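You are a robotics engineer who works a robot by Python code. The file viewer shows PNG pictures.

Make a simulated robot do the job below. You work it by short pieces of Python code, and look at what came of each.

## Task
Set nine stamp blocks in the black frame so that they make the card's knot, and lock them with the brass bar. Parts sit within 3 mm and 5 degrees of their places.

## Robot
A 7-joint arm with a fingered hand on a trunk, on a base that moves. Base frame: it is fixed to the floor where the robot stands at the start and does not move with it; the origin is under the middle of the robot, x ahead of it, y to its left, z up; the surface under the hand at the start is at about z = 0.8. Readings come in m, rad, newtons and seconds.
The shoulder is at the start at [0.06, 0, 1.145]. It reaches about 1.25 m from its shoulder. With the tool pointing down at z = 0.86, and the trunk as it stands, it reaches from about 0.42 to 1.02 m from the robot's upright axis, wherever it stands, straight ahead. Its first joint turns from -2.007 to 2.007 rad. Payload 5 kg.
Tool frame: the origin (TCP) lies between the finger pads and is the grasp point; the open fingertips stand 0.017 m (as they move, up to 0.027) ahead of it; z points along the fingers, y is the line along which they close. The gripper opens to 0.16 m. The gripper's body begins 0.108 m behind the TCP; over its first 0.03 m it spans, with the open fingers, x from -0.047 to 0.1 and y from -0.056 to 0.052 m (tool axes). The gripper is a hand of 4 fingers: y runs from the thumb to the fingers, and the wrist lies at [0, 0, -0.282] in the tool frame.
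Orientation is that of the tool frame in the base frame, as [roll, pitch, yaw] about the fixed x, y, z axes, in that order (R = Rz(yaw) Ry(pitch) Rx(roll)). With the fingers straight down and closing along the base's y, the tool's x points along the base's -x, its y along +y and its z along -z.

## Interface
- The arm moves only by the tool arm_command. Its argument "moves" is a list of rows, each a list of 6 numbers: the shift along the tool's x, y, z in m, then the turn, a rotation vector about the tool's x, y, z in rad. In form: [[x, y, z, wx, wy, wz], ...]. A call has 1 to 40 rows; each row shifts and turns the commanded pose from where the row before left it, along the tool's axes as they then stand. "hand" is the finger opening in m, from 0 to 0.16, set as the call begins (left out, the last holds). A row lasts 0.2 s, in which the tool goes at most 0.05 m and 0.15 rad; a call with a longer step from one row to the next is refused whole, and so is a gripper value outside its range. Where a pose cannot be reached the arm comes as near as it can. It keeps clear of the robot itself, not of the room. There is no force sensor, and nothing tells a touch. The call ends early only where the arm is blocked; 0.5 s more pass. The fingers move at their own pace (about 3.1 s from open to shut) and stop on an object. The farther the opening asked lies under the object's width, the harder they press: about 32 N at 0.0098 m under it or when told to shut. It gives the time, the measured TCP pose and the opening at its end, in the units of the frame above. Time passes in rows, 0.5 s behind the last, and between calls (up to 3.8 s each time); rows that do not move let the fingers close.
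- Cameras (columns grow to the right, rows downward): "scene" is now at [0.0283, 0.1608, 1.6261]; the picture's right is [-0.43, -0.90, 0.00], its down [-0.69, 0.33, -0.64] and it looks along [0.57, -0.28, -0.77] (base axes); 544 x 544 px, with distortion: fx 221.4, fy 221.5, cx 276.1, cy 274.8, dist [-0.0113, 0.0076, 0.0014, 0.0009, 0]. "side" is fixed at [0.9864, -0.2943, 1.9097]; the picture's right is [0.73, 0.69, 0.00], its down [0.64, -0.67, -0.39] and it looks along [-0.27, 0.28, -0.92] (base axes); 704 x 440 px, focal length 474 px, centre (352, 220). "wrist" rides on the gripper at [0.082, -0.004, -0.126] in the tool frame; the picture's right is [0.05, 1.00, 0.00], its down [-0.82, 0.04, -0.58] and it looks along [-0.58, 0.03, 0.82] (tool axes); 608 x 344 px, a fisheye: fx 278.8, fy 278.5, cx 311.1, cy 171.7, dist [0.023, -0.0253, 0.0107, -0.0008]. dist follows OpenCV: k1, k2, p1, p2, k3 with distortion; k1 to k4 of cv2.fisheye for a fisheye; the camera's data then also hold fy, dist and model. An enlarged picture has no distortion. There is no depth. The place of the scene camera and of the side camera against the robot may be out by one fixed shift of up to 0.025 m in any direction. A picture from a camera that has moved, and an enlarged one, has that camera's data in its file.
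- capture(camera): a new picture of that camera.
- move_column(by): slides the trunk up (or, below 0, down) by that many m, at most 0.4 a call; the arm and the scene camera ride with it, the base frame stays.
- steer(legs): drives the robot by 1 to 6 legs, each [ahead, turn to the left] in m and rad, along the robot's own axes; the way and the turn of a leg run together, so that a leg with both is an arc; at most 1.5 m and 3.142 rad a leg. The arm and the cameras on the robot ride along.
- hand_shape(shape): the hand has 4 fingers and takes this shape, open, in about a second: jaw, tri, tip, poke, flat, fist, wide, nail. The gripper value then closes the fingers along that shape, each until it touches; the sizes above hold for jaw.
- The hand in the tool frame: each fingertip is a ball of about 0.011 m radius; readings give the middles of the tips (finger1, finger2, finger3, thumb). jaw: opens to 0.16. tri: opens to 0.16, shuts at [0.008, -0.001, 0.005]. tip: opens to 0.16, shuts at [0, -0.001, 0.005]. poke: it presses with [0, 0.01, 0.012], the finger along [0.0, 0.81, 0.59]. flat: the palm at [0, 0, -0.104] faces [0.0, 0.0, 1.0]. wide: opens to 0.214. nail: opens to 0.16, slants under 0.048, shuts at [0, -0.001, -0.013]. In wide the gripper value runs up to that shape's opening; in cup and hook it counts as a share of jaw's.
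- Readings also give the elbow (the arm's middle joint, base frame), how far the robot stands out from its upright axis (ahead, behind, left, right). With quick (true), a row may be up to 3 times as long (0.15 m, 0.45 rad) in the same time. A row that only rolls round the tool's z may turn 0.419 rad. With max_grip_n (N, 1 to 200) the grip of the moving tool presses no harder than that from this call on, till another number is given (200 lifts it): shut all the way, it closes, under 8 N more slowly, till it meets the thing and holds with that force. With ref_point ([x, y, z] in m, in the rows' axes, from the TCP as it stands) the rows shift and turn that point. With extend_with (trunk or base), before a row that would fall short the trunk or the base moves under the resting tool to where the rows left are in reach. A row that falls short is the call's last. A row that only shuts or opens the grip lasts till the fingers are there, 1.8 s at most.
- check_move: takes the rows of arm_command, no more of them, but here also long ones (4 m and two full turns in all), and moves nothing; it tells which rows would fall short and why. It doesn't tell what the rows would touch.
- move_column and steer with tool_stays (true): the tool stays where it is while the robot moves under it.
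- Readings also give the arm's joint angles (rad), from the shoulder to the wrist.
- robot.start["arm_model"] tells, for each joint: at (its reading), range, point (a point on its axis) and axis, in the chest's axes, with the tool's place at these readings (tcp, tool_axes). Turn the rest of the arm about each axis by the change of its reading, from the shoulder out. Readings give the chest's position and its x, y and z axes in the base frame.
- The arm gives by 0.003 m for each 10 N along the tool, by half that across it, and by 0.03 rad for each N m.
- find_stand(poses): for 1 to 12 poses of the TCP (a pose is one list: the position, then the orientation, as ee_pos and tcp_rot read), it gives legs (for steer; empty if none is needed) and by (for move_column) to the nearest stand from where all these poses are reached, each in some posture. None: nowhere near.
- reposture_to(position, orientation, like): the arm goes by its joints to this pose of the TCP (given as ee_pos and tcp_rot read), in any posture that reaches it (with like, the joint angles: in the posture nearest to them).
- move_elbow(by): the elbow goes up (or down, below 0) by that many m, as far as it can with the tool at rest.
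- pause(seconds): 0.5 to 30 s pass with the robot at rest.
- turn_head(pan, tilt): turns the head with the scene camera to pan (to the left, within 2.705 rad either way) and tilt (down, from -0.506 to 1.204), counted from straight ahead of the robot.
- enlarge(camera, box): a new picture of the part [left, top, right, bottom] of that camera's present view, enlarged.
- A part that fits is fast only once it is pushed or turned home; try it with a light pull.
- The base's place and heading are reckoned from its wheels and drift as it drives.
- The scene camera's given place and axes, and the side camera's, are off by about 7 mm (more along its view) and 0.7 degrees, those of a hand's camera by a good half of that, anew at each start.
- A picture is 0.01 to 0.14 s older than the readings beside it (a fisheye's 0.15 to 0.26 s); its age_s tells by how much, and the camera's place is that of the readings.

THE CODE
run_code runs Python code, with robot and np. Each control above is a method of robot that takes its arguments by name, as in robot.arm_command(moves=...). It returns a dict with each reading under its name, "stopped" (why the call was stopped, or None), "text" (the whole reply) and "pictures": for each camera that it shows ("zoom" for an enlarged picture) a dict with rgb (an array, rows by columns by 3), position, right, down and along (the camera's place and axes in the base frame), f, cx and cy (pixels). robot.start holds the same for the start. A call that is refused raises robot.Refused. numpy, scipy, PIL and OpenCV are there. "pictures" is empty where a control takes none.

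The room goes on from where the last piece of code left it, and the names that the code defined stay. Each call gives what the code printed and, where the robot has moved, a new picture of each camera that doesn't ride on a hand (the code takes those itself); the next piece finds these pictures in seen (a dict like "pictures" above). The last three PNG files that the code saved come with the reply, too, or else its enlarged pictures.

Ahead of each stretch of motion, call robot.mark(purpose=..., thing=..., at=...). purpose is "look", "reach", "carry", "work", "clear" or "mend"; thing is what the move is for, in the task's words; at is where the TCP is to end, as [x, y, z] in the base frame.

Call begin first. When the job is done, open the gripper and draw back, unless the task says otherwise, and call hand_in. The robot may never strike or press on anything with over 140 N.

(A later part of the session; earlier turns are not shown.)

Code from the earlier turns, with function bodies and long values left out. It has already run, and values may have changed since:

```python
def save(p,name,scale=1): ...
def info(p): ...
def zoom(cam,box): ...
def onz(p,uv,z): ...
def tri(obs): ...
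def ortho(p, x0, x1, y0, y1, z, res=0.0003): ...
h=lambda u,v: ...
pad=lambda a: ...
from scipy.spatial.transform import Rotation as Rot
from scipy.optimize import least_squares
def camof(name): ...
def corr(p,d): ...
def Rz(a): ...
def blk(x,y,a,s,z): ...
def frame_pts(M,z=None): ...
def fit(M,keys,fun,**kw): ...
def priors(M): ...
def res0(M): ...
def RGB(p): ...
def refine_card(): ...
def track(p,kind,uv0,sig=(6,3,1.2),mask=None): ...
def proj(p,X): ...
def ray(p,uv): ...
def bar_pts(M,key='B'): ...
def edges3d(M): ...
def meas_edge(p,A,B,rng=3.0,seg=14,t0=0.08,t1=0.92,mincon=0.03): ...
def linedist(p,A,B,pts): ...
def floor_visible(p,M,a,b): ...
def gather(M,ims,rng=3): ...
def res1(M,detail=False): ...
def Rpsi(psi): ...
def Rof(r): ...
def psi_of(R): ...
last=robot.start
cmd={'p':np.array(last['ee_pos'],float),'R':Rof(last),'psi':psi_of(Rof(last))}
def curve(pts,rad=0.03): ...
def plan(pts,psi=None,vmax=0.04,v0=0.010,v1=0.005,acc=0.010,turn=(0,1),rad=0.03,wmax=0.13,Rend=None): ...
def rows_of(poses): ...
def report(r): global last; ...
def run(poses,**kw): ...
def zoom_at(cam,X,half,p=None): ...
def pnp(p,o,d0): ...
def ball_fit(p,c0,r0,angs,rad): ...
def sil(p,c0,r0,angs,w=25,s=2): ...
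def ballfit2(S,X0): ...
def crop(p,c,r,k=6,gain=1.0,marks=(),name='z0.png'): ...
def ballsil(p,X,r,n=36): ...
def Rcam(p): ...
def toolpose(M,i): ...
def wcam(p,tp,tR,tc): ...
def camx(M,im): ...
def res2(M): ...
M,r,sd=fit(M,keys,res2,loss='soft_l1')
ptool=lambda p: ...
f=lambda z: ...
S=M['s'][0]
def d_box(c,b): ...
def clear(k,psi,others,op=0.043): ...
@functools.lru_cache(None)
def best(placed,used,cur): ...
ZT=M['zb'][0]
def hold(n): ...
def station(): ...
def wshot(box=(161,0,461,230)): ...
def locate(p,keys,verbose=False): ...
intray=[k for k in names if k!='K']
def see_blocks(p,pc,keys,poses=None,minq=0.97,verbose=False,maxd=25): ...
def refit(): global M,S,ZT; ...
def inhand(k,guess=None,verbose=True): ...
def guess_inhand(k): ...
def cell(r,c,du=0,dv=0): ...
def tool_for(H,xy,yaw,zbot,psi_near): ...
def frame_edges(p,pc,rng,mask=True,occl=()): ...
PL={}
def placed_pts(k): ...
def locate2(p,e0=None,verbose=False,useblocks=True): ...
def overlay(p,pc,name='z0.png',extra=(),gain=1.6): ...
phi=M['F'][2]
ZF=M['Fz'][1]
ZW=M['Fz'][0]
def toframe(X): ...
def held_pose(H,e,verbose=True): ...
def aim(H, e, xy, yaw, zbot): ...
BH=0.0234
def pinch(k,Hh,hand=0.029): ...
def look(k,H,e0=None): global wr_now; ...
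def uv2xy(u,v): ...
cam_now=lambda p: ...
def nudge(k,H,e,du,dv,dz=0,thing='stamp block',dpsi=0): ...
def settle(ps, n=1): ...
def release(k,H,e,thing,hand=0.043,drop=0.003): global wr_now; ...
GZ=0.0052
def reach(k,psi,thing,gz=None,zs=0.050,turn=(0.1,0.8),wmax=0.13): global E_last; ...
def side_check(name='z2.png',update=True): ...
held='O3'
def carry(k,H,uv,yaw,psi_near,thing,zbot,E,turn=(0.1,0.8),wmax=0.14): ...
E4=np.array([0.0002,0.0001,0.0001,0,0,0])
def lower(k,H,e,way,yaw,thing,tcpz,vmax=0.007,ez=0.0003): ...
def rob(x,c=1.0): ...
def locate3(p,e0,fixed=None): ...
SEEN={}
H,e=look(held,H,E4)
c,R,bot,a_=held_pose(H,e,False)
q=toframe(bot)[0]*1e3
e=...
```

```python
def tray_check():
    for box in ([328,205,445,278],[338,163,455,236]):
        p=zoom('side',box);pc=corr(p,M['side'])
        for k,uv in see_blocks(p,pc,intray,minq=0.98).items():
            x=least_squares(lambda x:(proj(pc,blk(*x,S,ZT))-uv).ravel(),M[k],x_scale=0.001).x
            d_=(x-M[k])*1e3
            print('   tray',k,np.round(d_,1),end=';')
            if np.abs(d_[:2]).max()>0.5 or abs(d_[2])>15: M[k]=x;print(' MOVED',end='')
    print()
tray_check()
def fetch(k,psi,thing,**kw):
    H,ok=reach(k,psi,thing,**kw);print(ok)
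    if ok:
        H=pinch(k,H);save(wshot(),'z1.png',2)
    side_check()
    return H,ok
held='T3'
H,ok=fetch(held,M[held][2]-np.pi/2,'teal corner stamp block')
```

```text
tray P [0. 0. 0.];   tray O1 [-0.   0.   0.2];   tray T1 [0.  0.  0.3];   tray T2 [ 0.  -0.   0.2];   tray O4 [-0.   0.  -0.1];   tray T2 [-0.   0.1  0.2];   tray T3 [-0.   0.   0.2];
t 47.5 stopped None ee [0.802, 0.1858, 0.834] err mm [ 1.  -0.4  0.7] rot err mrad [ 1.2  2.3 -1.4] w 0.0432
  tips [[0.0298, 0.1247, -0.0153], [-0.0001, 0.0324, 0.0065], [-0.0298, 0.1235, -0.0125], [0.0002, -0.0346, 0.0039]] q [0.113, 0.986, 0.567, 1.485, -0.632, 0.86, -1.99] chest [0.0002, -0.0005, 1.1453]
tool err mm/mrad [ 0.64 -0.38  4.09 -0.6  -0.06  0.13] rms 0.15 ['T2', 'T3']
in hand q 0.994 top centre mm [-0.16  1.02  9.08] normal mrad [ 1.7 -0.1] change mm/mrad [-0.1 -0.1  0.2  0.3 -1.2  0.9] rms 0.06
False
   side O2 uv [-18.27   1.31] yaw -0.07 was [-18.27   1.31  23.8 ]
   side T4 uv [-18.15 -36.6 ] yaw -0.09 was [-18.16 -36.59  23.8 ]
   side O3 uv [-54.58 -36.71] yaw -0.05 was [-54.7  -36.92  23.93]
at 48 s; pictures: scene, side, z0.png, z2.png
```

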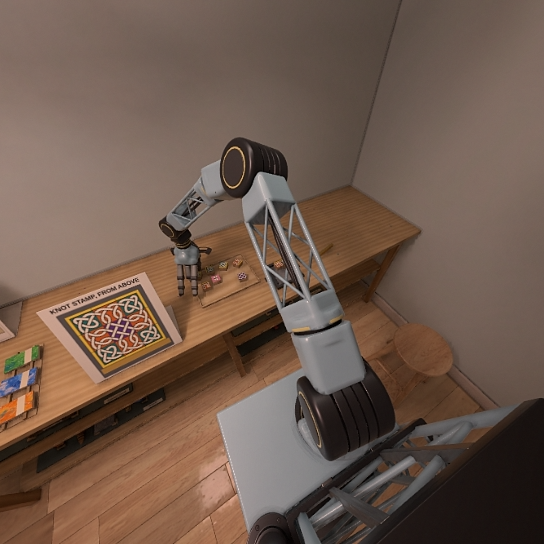

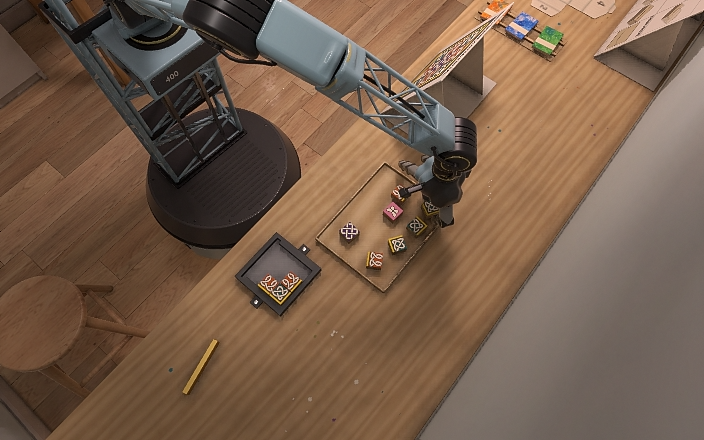

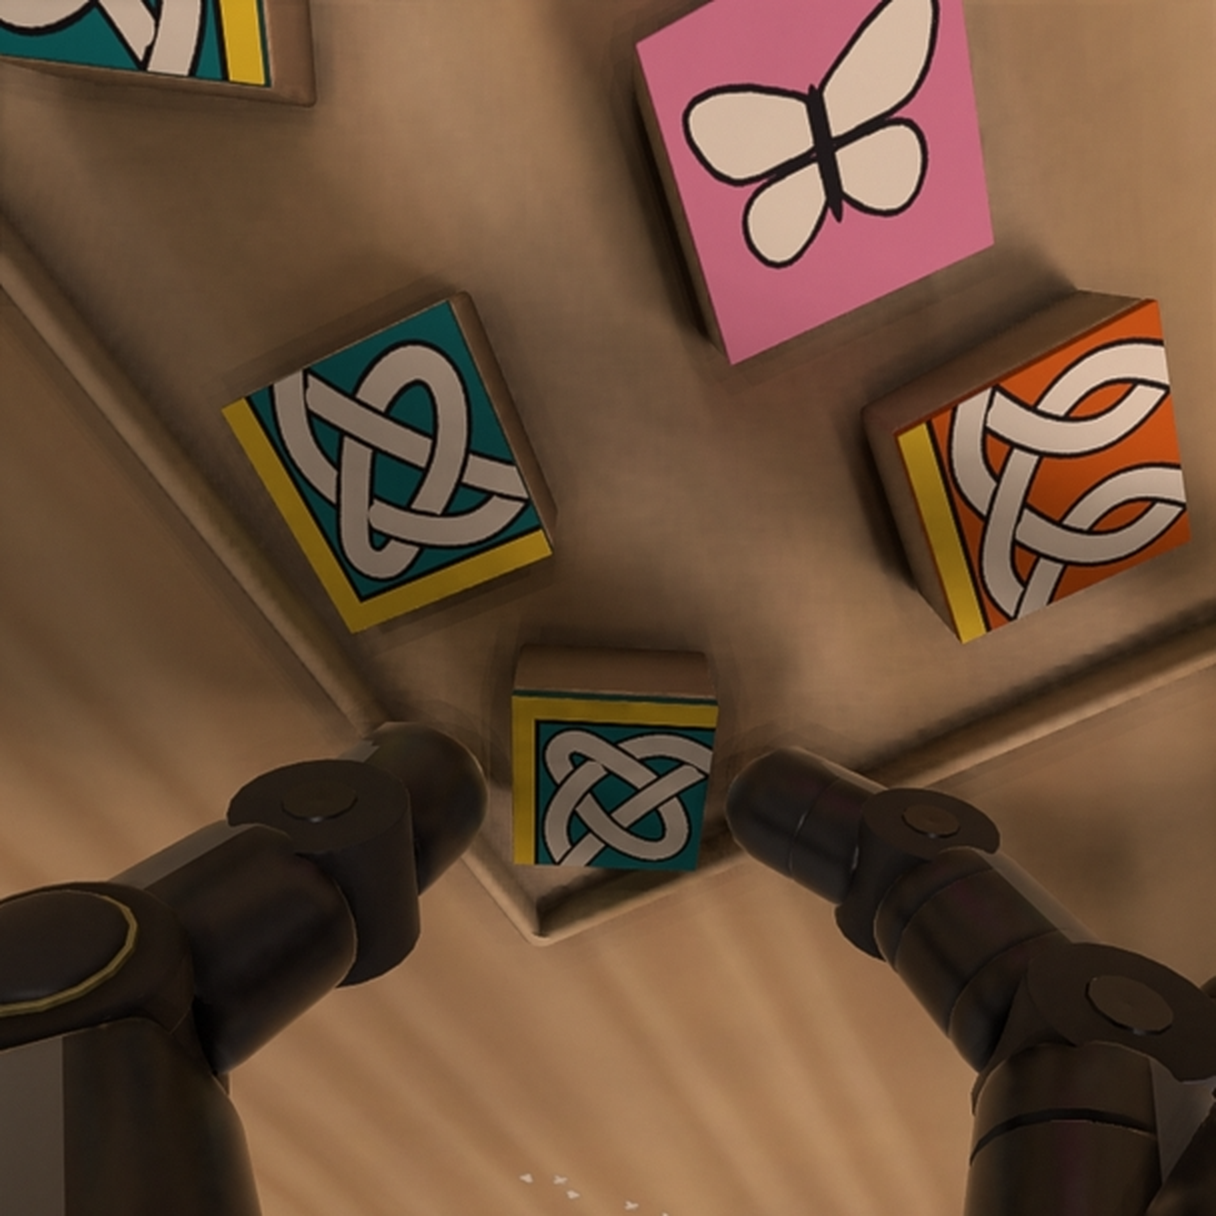

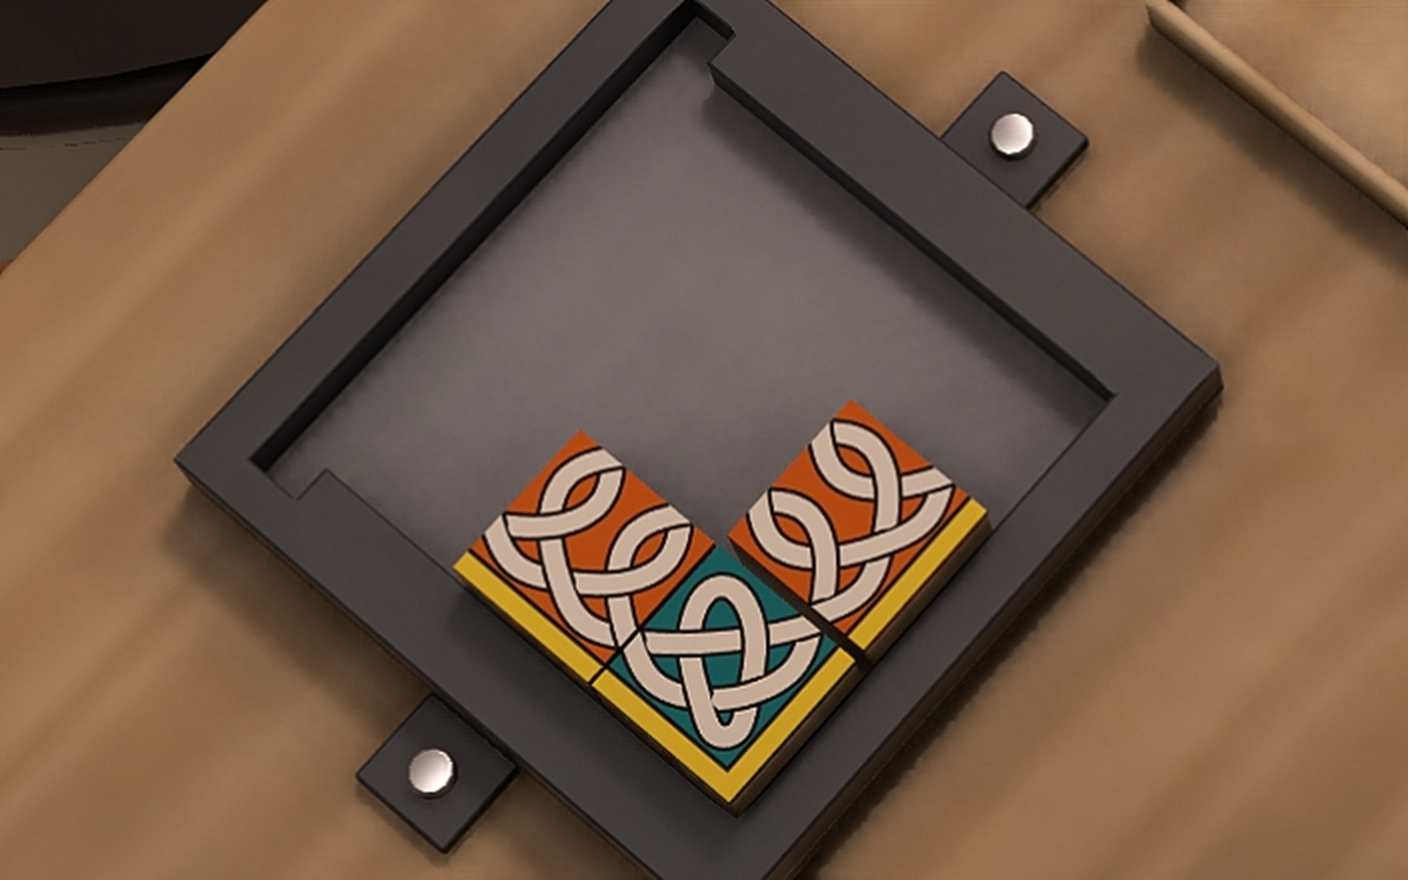

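```python
H=pinch(held,(np.r_[H[0][:2],GZ],H[1]));save(wshot(),'z1.png',2)
def fetch(k,psi,thing,**kw):
    H,ok=reach(k,psi,thing,**kw)
    ok=abs(H[0][0])<0.0025 and abs(H[0][1])<0.0025 and abs(last['ee_pos'][2]-cmd['p'][2]-0.0006)<0.0012;print(ok)
    if ok:
        H=pinch(k,(np.r_[H[0][:2],GZ],H[1]));save(wshot(),'z1.png',2)
    side_check()
    return H,ok
if 0.003<H[0][2]<0.0068:
    intray.remove(held);E4=np.array([-0.0008,0.0002,0.0004,0,0,-0.002])
    H,e=carry(held,H,(-94.5,-35.2),phi+np.pi/2,phi,'teal corner stamp block',0.018,E4)
```

```text
t 48.6 stopped None ee [0.8019, 0.1857, 0.8343] err mm [ 0.9 -0.5  1. ] rot err mrad [ 1.2  2.3 -1.4] w 0.0326
  tips [[0.0292, 0.1152, -0.0085], [0.0001, 0.0268, 0.0061], [-0.0307, 0.1129, -0.005], [0.0001, -0.029, 0.0042]] q [0.113, 0.986, 0.567, 1.485, -0.632, 0.859, -1.99] chest [0.0, -0.0005, 1.1453]
in hand q 0.992 top centre mm [-0.18  0.39  5.33] normal mrad [ -2.3 -10. ] change mm/mrad [-0.  -0.6  0.1 -9.9  4.  -1.8] rms 0.01
21 rows [ 0.6165 -0.2267  0.8519] 4.4 last [[7.7, 17.3, 26.8], [2.2, 4.9, 21.2], [0.2, 0.3, 11.3], [0.0, 0.0, 3.8], [0.0, 0.0, 0.0]]
t 53.4 stopped None ee [0.6155, -0.2268, 0.8527] err mm [-1.  -0.1  0.8] rot err mrad [ 3.4  2.3 -5. ] w 0.0317
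  tips [[0.0302, 0.0945, 0.005], [0.0001, 0.0268, 0.0061], [-0.0295, 0.0948, 0.0054], [0.0001, -0.0282, 0.004]] q [0.661, 0.684, 0.342, 1.977, -0.412, 0.552, -1.679] chest [0.0, -0.0007, 1.1453]
in hand q 0.982 top centre mm [-0.04  0.6   5.53] normal mrad [-0.3 -3. ] change mm/mrad [ 0.1  0.2  0.2  7.  -2.   1.3] rms 0.38
tool err edges [-0.86  0.3   1.34  0.22  0.2  -4.15] with blocks [-0.79  0.09  1.25  1.81  2.21 -5.1 ]
   seen O2 uvz [-18.43   1.31  23.97] yaw -0.18 was [-18.27   1.31  23.8 ]
   seen T4 uvz [-18.28 -36.63  23.98] yaw -0.12 was [-18.15 -36.6   23.8 ]
   seen O3 uvz [-55.11 -36.66  24.42] yaw -0.12 was [-54.58 -36.71  23.8 ]
held: top uvz [-94.61 -35.23  42.05] bottom [-94.66 -35.11  18.65] yaw err deg -0.25 u [-112.52  -76.81] v [-52.97 -17.26] z [18.52 18.78]
at 53 s; pictures: scene, side, z1.png, z0.png
```

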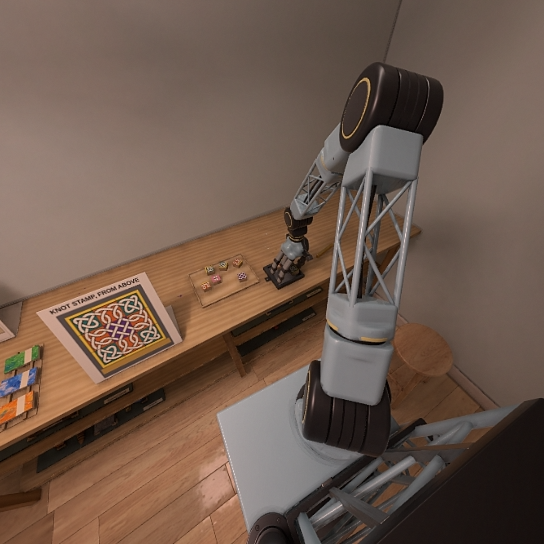

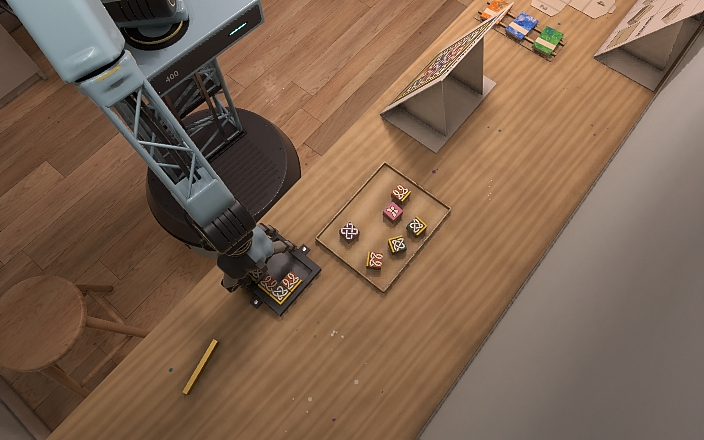

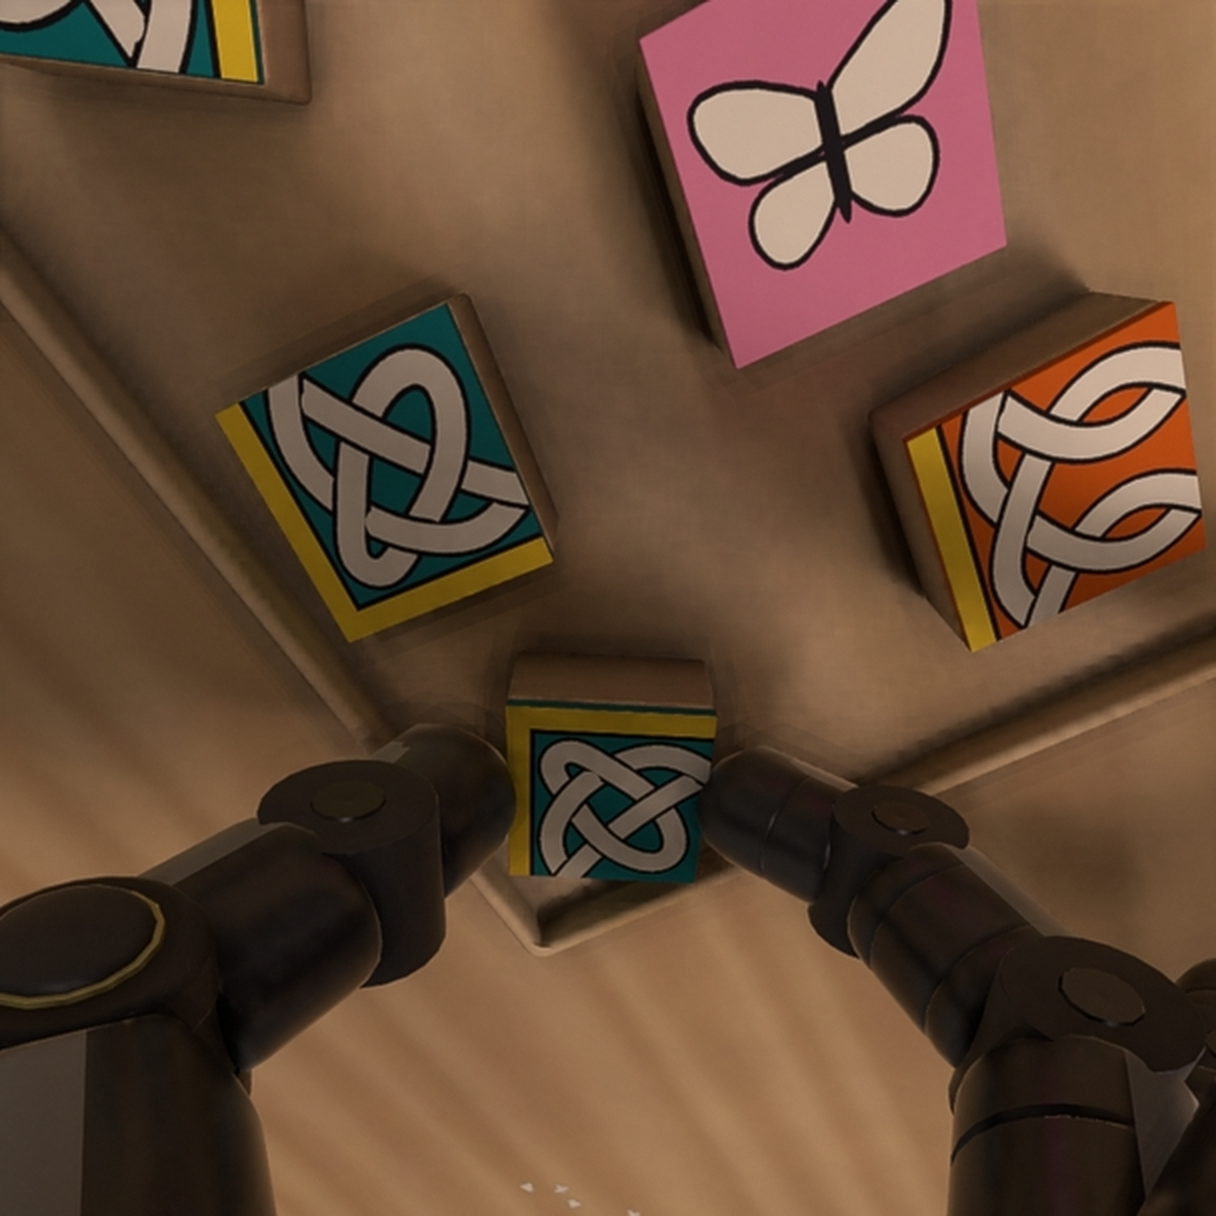

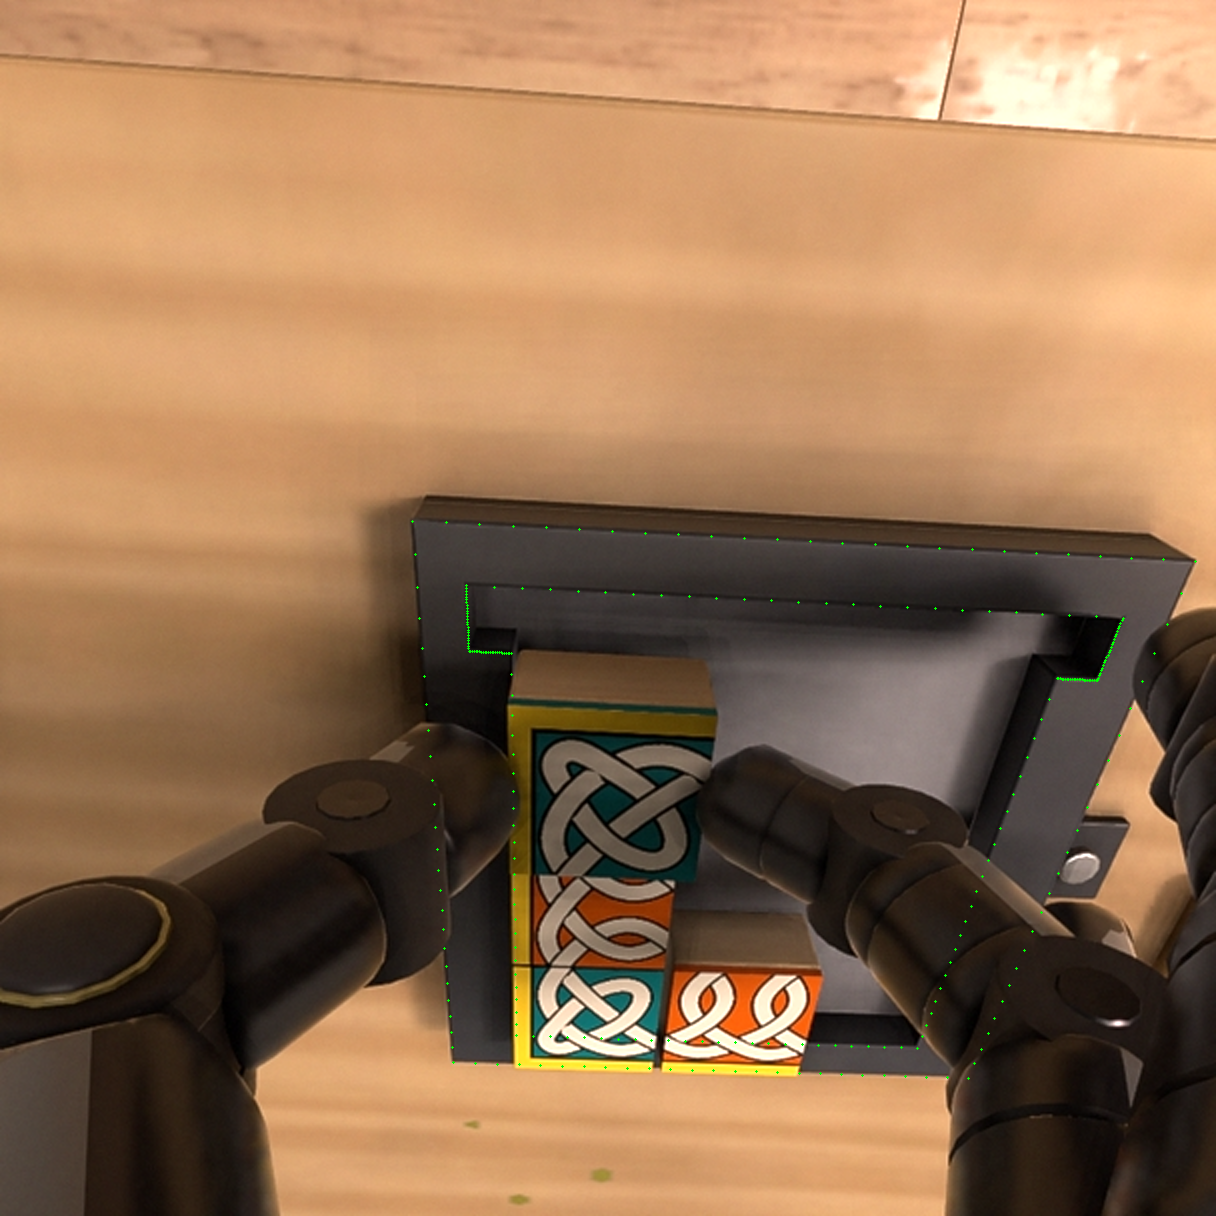

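```python
def finish(k,H,e,u,v,thing,tolu=0.8,tolv=0.6,zmax=4.5):
    c,R,bot,a_=held_pose(H,e,False);q=toframe(bot)[0]*1e3
    if abs(q[0]-u)<tolu and abs(q[1]-v)<tolv and q[2]<zmax:
        return release(k,H,e,thing),True
    print('NOT released');return e,False
H,e=lower(held,H,e,[(-92.3,-35.3,8),(-90.3,-36.8,None)],phi+np.pi/2,'teal corner stamp block',ZW+0.0176)
e,done=finish(held,H,e,-90.4,-36.8,'teal corner stamp block')
```

```text
t 54.9 stopped None ee [0.6195, -0.2268, 0.8359] err mm [-1.5  1.2  0.7] rot err mrad [ 3.5  1.3 -0.4] w 0.0317
  tips [[0.0302, 0.0945, 0.005], [0.0001, 0.0268, 0.0061], [-0.0295, 0.0948, 0.0054], [0.0001, -0.0282, 0.004]] q [0.649, 0.716, 0.33, 1.963, -0.428, 0.532, -1.676] chest [0.0, -0.0007, 1.1453]
in hand q 0.985 top centre mm [-0.01  0.61  5.48] normal mrad [-2. -5.] change mm/mrad [ 0.   0.  -0.1 -2.   1.7 -0.3] rms 0.38
tool err edges [-1.86  1.18  0.57 -0.09 -0.05  1.08] with blocks [-1.95  0.87  0.52  2.2   0.9  -1.17]
   seen O2 uvz [-18.41   1.28  23.91] yaw -0.2 was [-18.27   1.31  23.8 ]
   seen T4 uvz [-18.26 -36.67  23.9 ] yaw -0.16 was [-18.15 -36.6   23.8 ]
   seen O3 uvz [-54.63 -36.6   23.91] yaw 0.04 was [-54.58 -36.71  23.8 ]
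held: top uvz [-91.38 -36.02  24.59] bottom [-91.45 -35.85   1.19] yaw err deg 0.24 u [-109.3   -73.59] v [-53.7 -18. ] z [1.02 1.37]
NOT released
at 55 s; pictures: scene, side, z0.png
```

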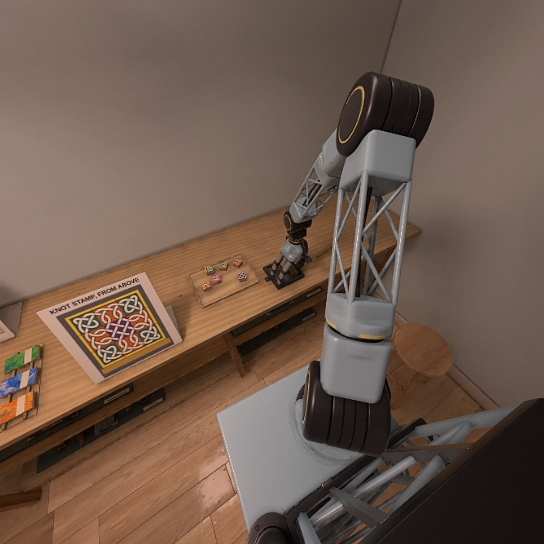

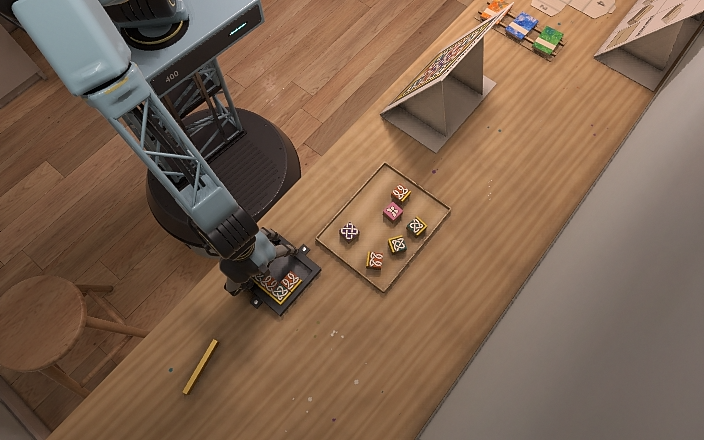

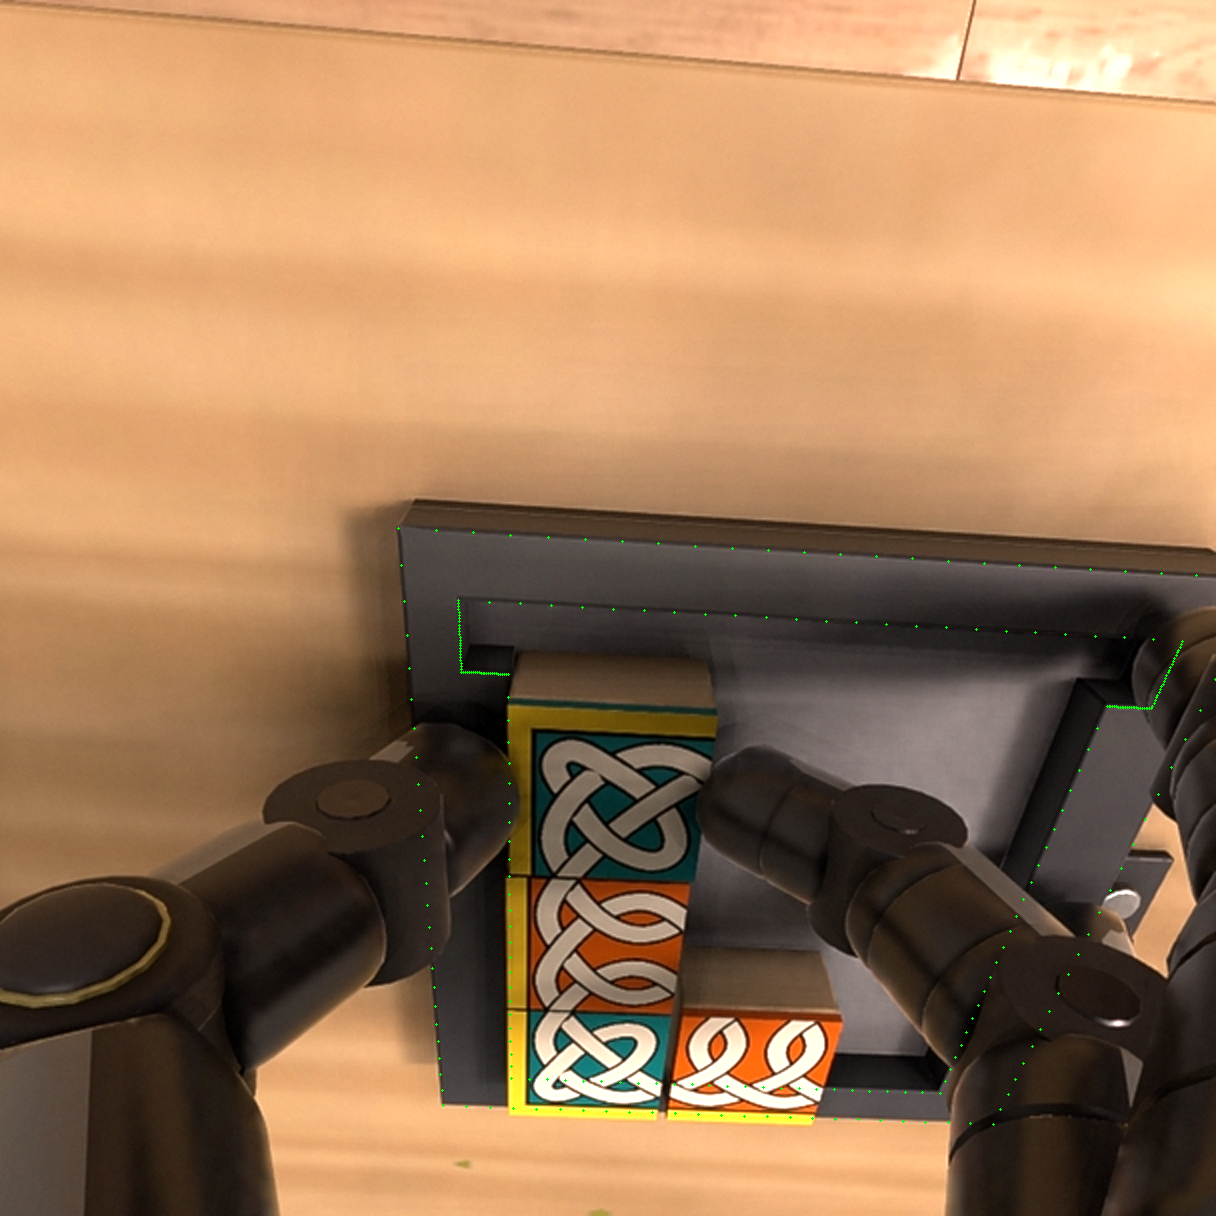

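```python
def nudge(k,H,e,du,dv,dz=0,thing='stamp block',dpsi=0):
    tgt=cmd['p']+Rz(phi)@np.array([du,dv,dz])*1e-3
    robot.mark(purpose='carry',thing=thing,at=[float(x) for x in tgt])
    r=run(settle([(tgt,Rz(dpsi)@cmd['R'],cmd['psi']+dpsi)],2))
    return look(k,H,e)
H,e=nudge(held,H,e,1.2,-1.0,0,'teal corner stamp block')
e,done=finish(held,H,e,-90.4,-36.8,'teal corner stamp block')
```

```text
t 55.6 stopped None ee [0.6204, -0.2288, 0.8362] err mm [-1.8  0.1  1. ] rot err mrad [ 3.5  1.3 -0.4] w 0.0316
  tips [[0.0302, 0.0945, 0.005], [0.0001, 0.0268, 0.0061], [-0.0295, 0.0948, 0.0054], [0.0001, -0.0282, 0.004]] q [0.651, 0.717, 0.33, 1.96, -0.426, 0.536, -1.677] chest [-0.0001, -0.0006, 1.1453]
in hand q 0.984 top centre mm [0.07 0.74 5.48] normal mrad [ 0.3 -5.1] change mm/mrad [ 0.1  0.1  0.  -0.1 -2.4  4. ] rms 0.39
tool err edges [-2.07  1.29  0.27 -0.05 -0.05  0.15] with blocks [-2.2   1.05  0.06  2.7  -0.2  -2.12]
   seen O2 uvz [-18.53   1.25  23.98] yaw -0.25 was [-18.27   1.31  23.8 ]
   seen T4 uvz [-18.24 -36.68  23.81] yaw -0.05 was [-18.15 -36.6   23.8 ]
   seen O3 uvz [-54.39 -36.59  23.84] yaw 0.02 was [-54.58 -36.71  23.8 ]
held: top uvz [-90.49 -36.69  24.12] bottom [-90.47 -36.5    0.72] yaw err deg -0.04 u [-108.26  -72.68] v [-54.29 -18.72] z [0.57 0.87]
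t 57.1 stopped None ee [0.6218, -0.2282, 0.8353] err mm [-0.4  0.7  0.1] rot err mrad [ 3.5  1.3 -0.4] w 0.042
  tips [[0.0297, 0.1137, -0.0057], [0.0002, 0.0309, 0.0063], [-0.0304, 0.1143, -0.0073], [-0.0002, -0.034, 0.004]] q [0.651, 0.719, 0.332, 1.958, -0.426, 0.536, -1.677] chest [0.0, -0.0007, 1.1453]
tool err edges [-1.09  0.51  0.56 -0.28 -0.03  0.34] with blocks [-1.12  0.49 -0.02  2.69  0.1  -1.31]
   seen O2 uvz [-18.56   1.26  23.99] yaw -0.23 was [-18.27   1.31  23.8 ]
   seen T4 uvz [-18.16 -36.68  23.76] yaw -0.04 was [-18.15 -36.6   23.8 ]
   seen O3 uvz [-54.37 -36.63  23.84] yaw -0.08 was [-54.58 -36.71  23.8 ]
in hand q 0.987 top centre mm [1.11 1.43 5.6 ] normal mrad [0.6 6.3] change mm/mrad [ 1.   0.7 -0.1 11.4 -0.2  3.5] rms 0.37
held: top uvz [-90.5  -36.64  23.93] bottom [-90.48 -36.73   0.53] yaw err deg -0.2 u [-108.32  -72.65] v [-54.56 -18.89] z [0.45 0.61]
at 57 s; pictures: scene, side, z0.png
```

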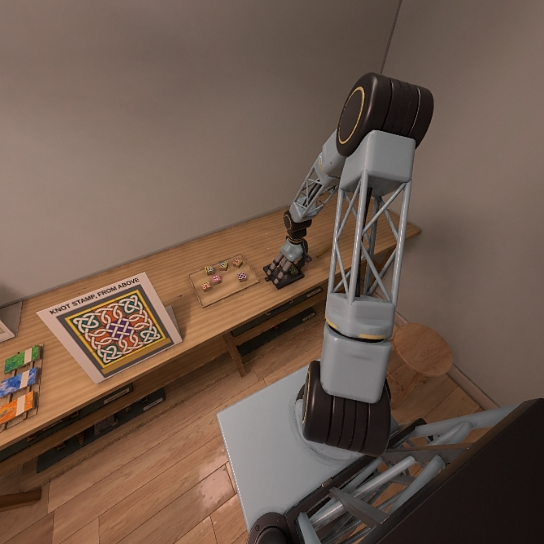

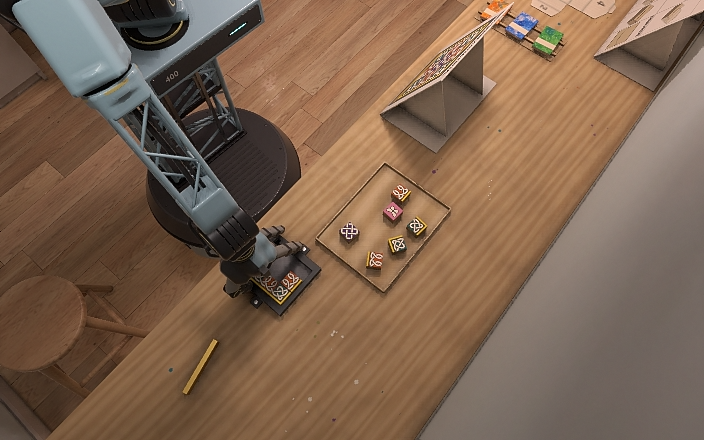

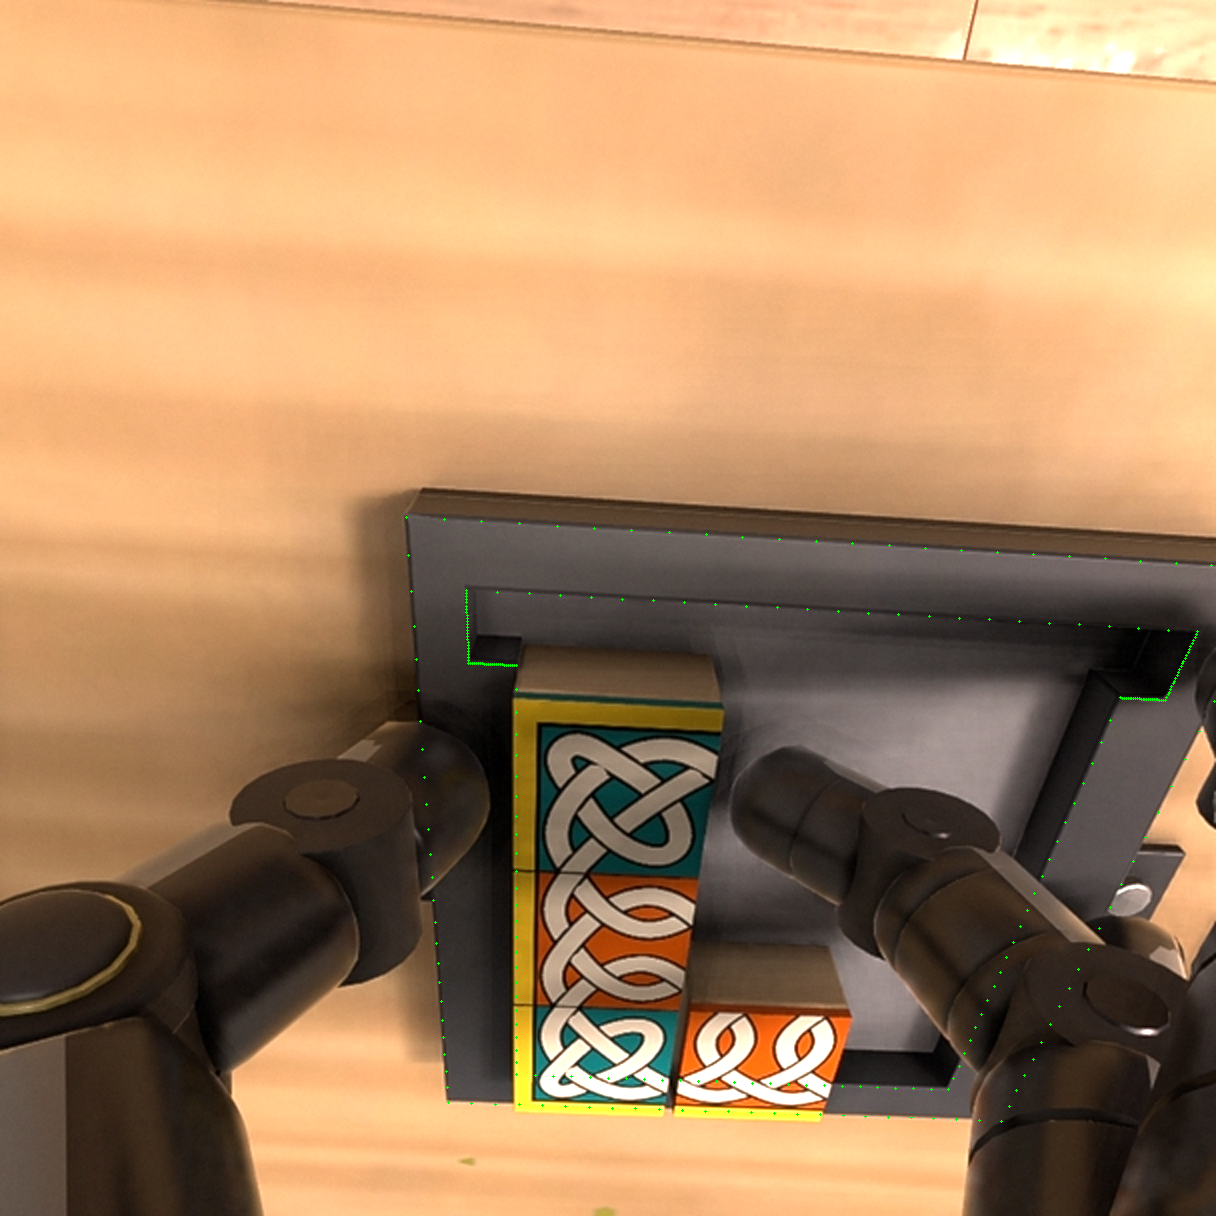

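```python
tray_check()
E_tray=np.array([-0.0011,0.0006,0.0003,0,0,0])
held='T2'
H,ok=fetch(held,M[held][2],'teal corner stamp block',zs=0.054)
```

```text
tray P [ 0. -0.  0.];   tray O1 [-0.   0.   0.2];   tray T1 [0.  0.  0.3];   tray T2 [ 0.  -0.   0.2];   tray O4 [-0.   0.  -0.2];   tray T2 [-0.   0.1  0.2];
t 62.2 stopped None ee [0.8112, 0.1248, 0.8355] err mm [1.8 0.  2.1] rot err mrad [6.1 1.3 0.5] w 0.042
  tips [[0.0304, 0.1246, -0.0142], [0.0002, 0.0309, 0.0063], [-0.0302, 0.1234, -0.0143], [-0.0002, -0.034, 0.004]] q [-0.199, 0.894, -0.054, 1.501, 0.07, 0.749, 0.168] chest [0.0001, -0.0004, 1.1453]
tool err mm/mrad [-0.75 -0.59  1.2   4.04  4.66 -0.16] rms 0.12 ['T1', 'T2']
in hand q 0.997 top centre mm [ 1.13 -0.46  6.24] normal mrad [ 2.9 -2.8] change mm/mrad [-0.  -0.1  0.1  2.1  0.9  0.8] rms 0.05
False
   side O2 uv [-18.27   1.31] yaw -0.06 was [-18.27   1.31  23.8 ]
   side T4 uv [-18.15 -36.65] yaw 0.03 was [-18.15 -36.6   23.8 ]
   side O3 uv [-54.11 -36.69] yaw 0.03 was [-54.58 -36.71  23.8 ]
   side T3 uv [-90.09 -36.74] yaw -0.03 was [-90.5  -36.64  23.93]
at 62 s; pictures: scene, side, z0.png, z2.png
```

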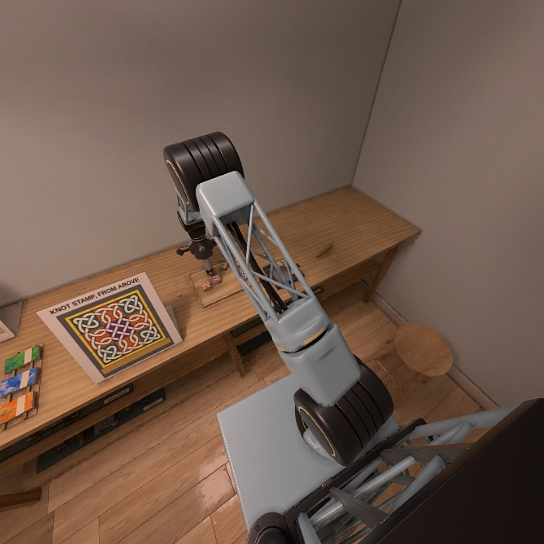

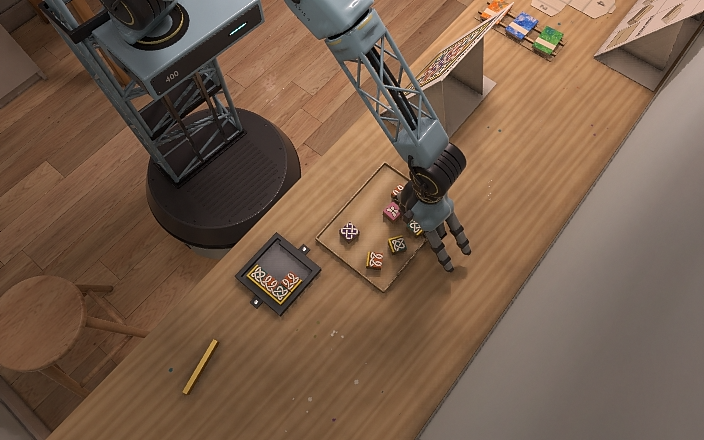

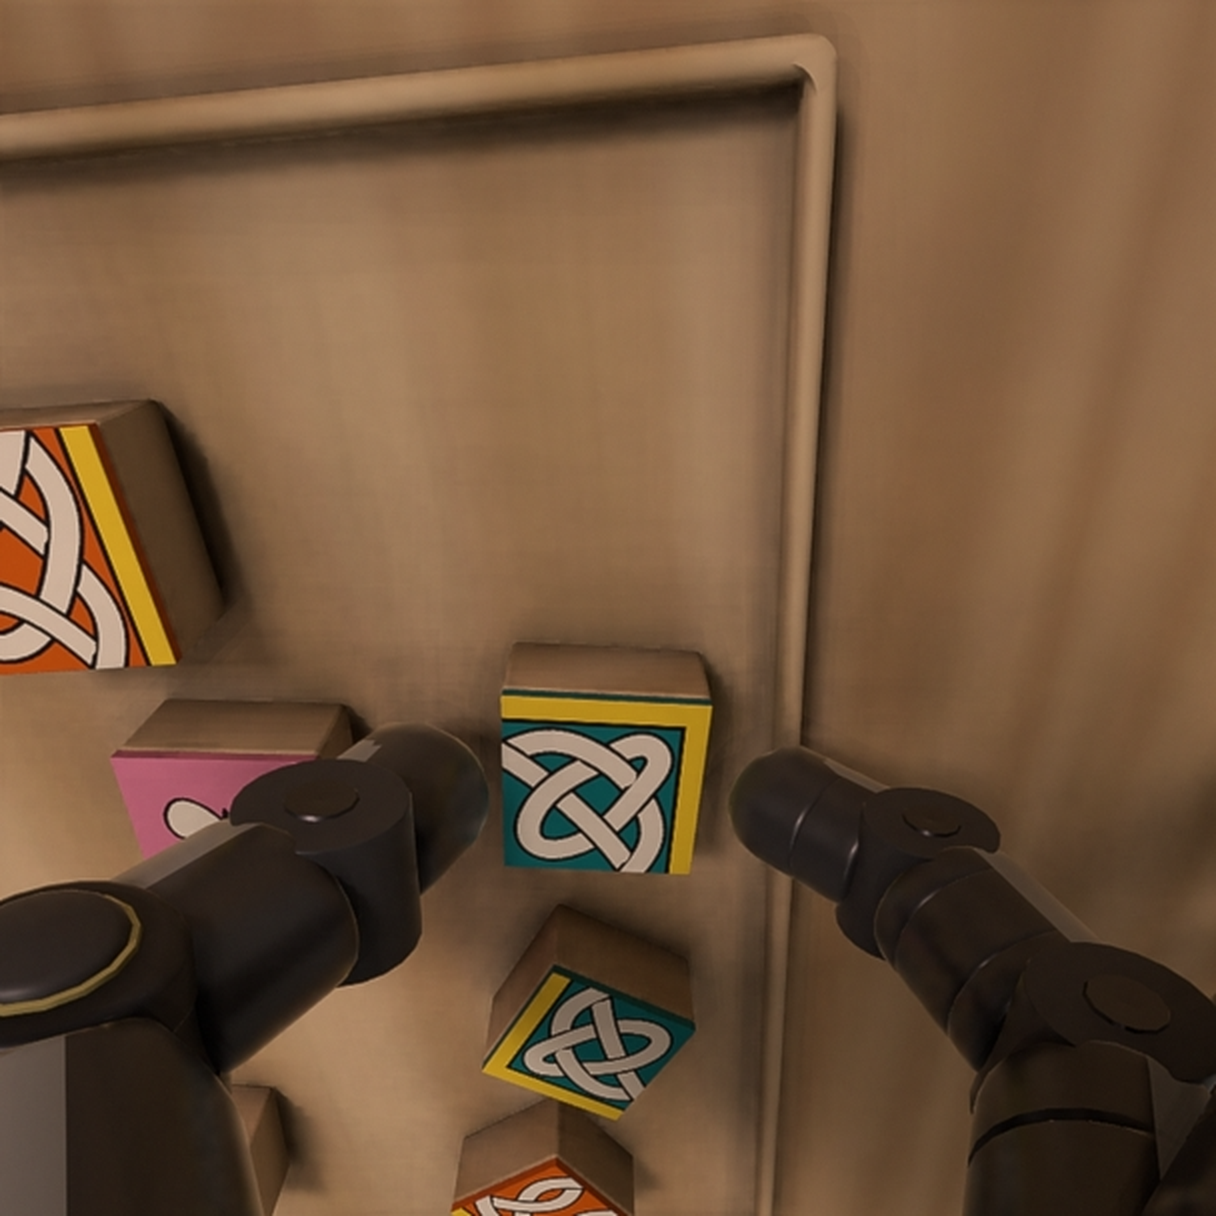

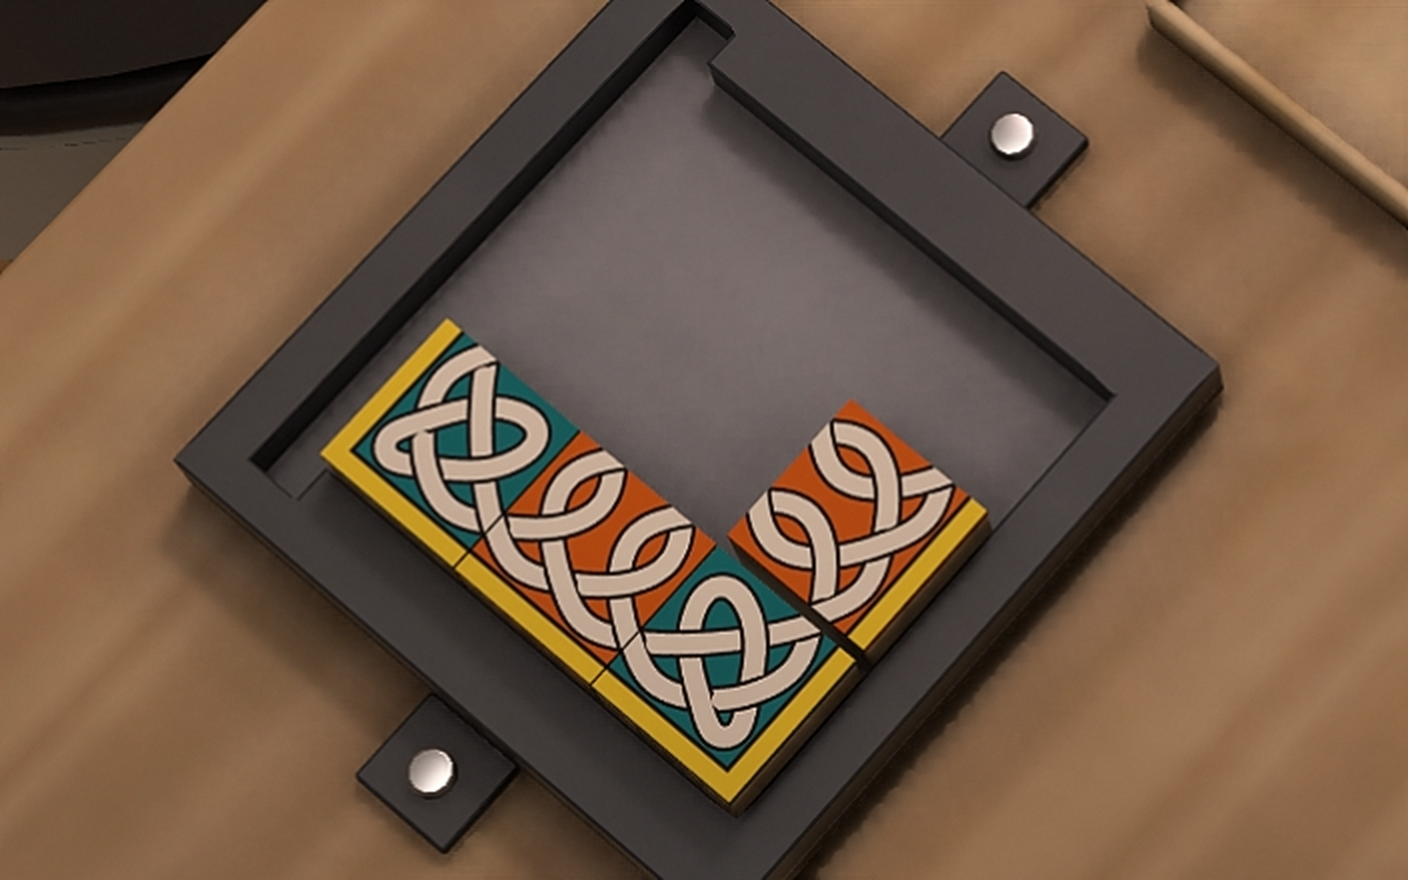

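```python
H=pinch(held,H)
if 0.003<H[0][2]<0.0068:
    intray.remove(held);E86=np.array([-0.0015,0.0013,0.0007,0,0,0])
    H,e=carry(held,H,(-19.8,39.0),phi-np.pi/2,phi-np.pi/2,'teal corner stamp block',0.028,E86)
```

```text
t 63.3 stopped None ee [0.8111, 0.1247, 0.8354] err mm [ 1.7 -0.1  2. ] rot err mrad [6.1 1.3 0.5] w 0.0332
  tips [[0.0291, 0.1145, -0.0067], [-0.0007, 0.0255, 0.0066], [-0.0305, 0.1149, -0.0061], [0.0003, -0.0294, 0.0044]] q [-0.199, 0.894, -0.054, 1.501, 0.07, 0.749, 0.168] chest [0.0001, -0.0004, 1.1453]
in hand q 0.996 top centre mm [ 0.41 -0.04  4.73] normal mrad [  7.  -15.2] change mm/mrad [ -0.7   0.4  -1.5 -12.4  -4.1  -0.9] rms 0.03
17 rows [ 0.686  -0.1479  0.861 ] -85.6 last [[10.6, 23.5, 17.6], [4.7, 10.3, 16.1], [0.8, 1.8, 10.7], [0.0, 0.0, 3.7], [0.0, 0.0, 0.0]]
t 67.3 stopped None ee [0.6849, -0.148, 0.863] err mm [-1.1 -0.1  2. ] rot err mrad [ 0.2 -2.6 -3.9] w 0.0321
  tips [[0.0296, 0.0938, 0.0032], [-0.0007, 0.0255, 0.0066], [-0.03, 0.0939, 0.0039], [0.0003, -0.0294, 0.0044]] q [0.222, 0.689, -0.014, 1.864, 0.017, 0.588, -0.319] chest [0.0, -0.0006, 1.1453]
in hand q 0.996 top centre mm [0.28 0.35 5.24] normal mrad [  8.9 -17.9] change mm/mrad [-0.1  0.4  0.5 -2.7 -1.9  0.5] rms 0.02
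tool err edges [-2.17  0.72  0.95 -0.1   0.35 -3.03] with blocks [-2.11  0.77  1.09 -0.05  0.2  -2.38]
   seen T4 uvz [-18.17 -36.52  23.89] yaw 0.12 was [-18.15 -36.65  23.8 ]
   seen O3 uvz [-54.09 -36.5   24.  ] yaw 0.03 was [-54.11 -36.69  23.8 ]
held: top uvz [-20.27  38.49  51.28] bottom [-19.86  38.28  27.88] yaw err deg -0.17 u [-37.69  -2.03] v [20.45 56.11] z [27.41 28.35]
at 67 s; pictures: scene, side, z0.png
```

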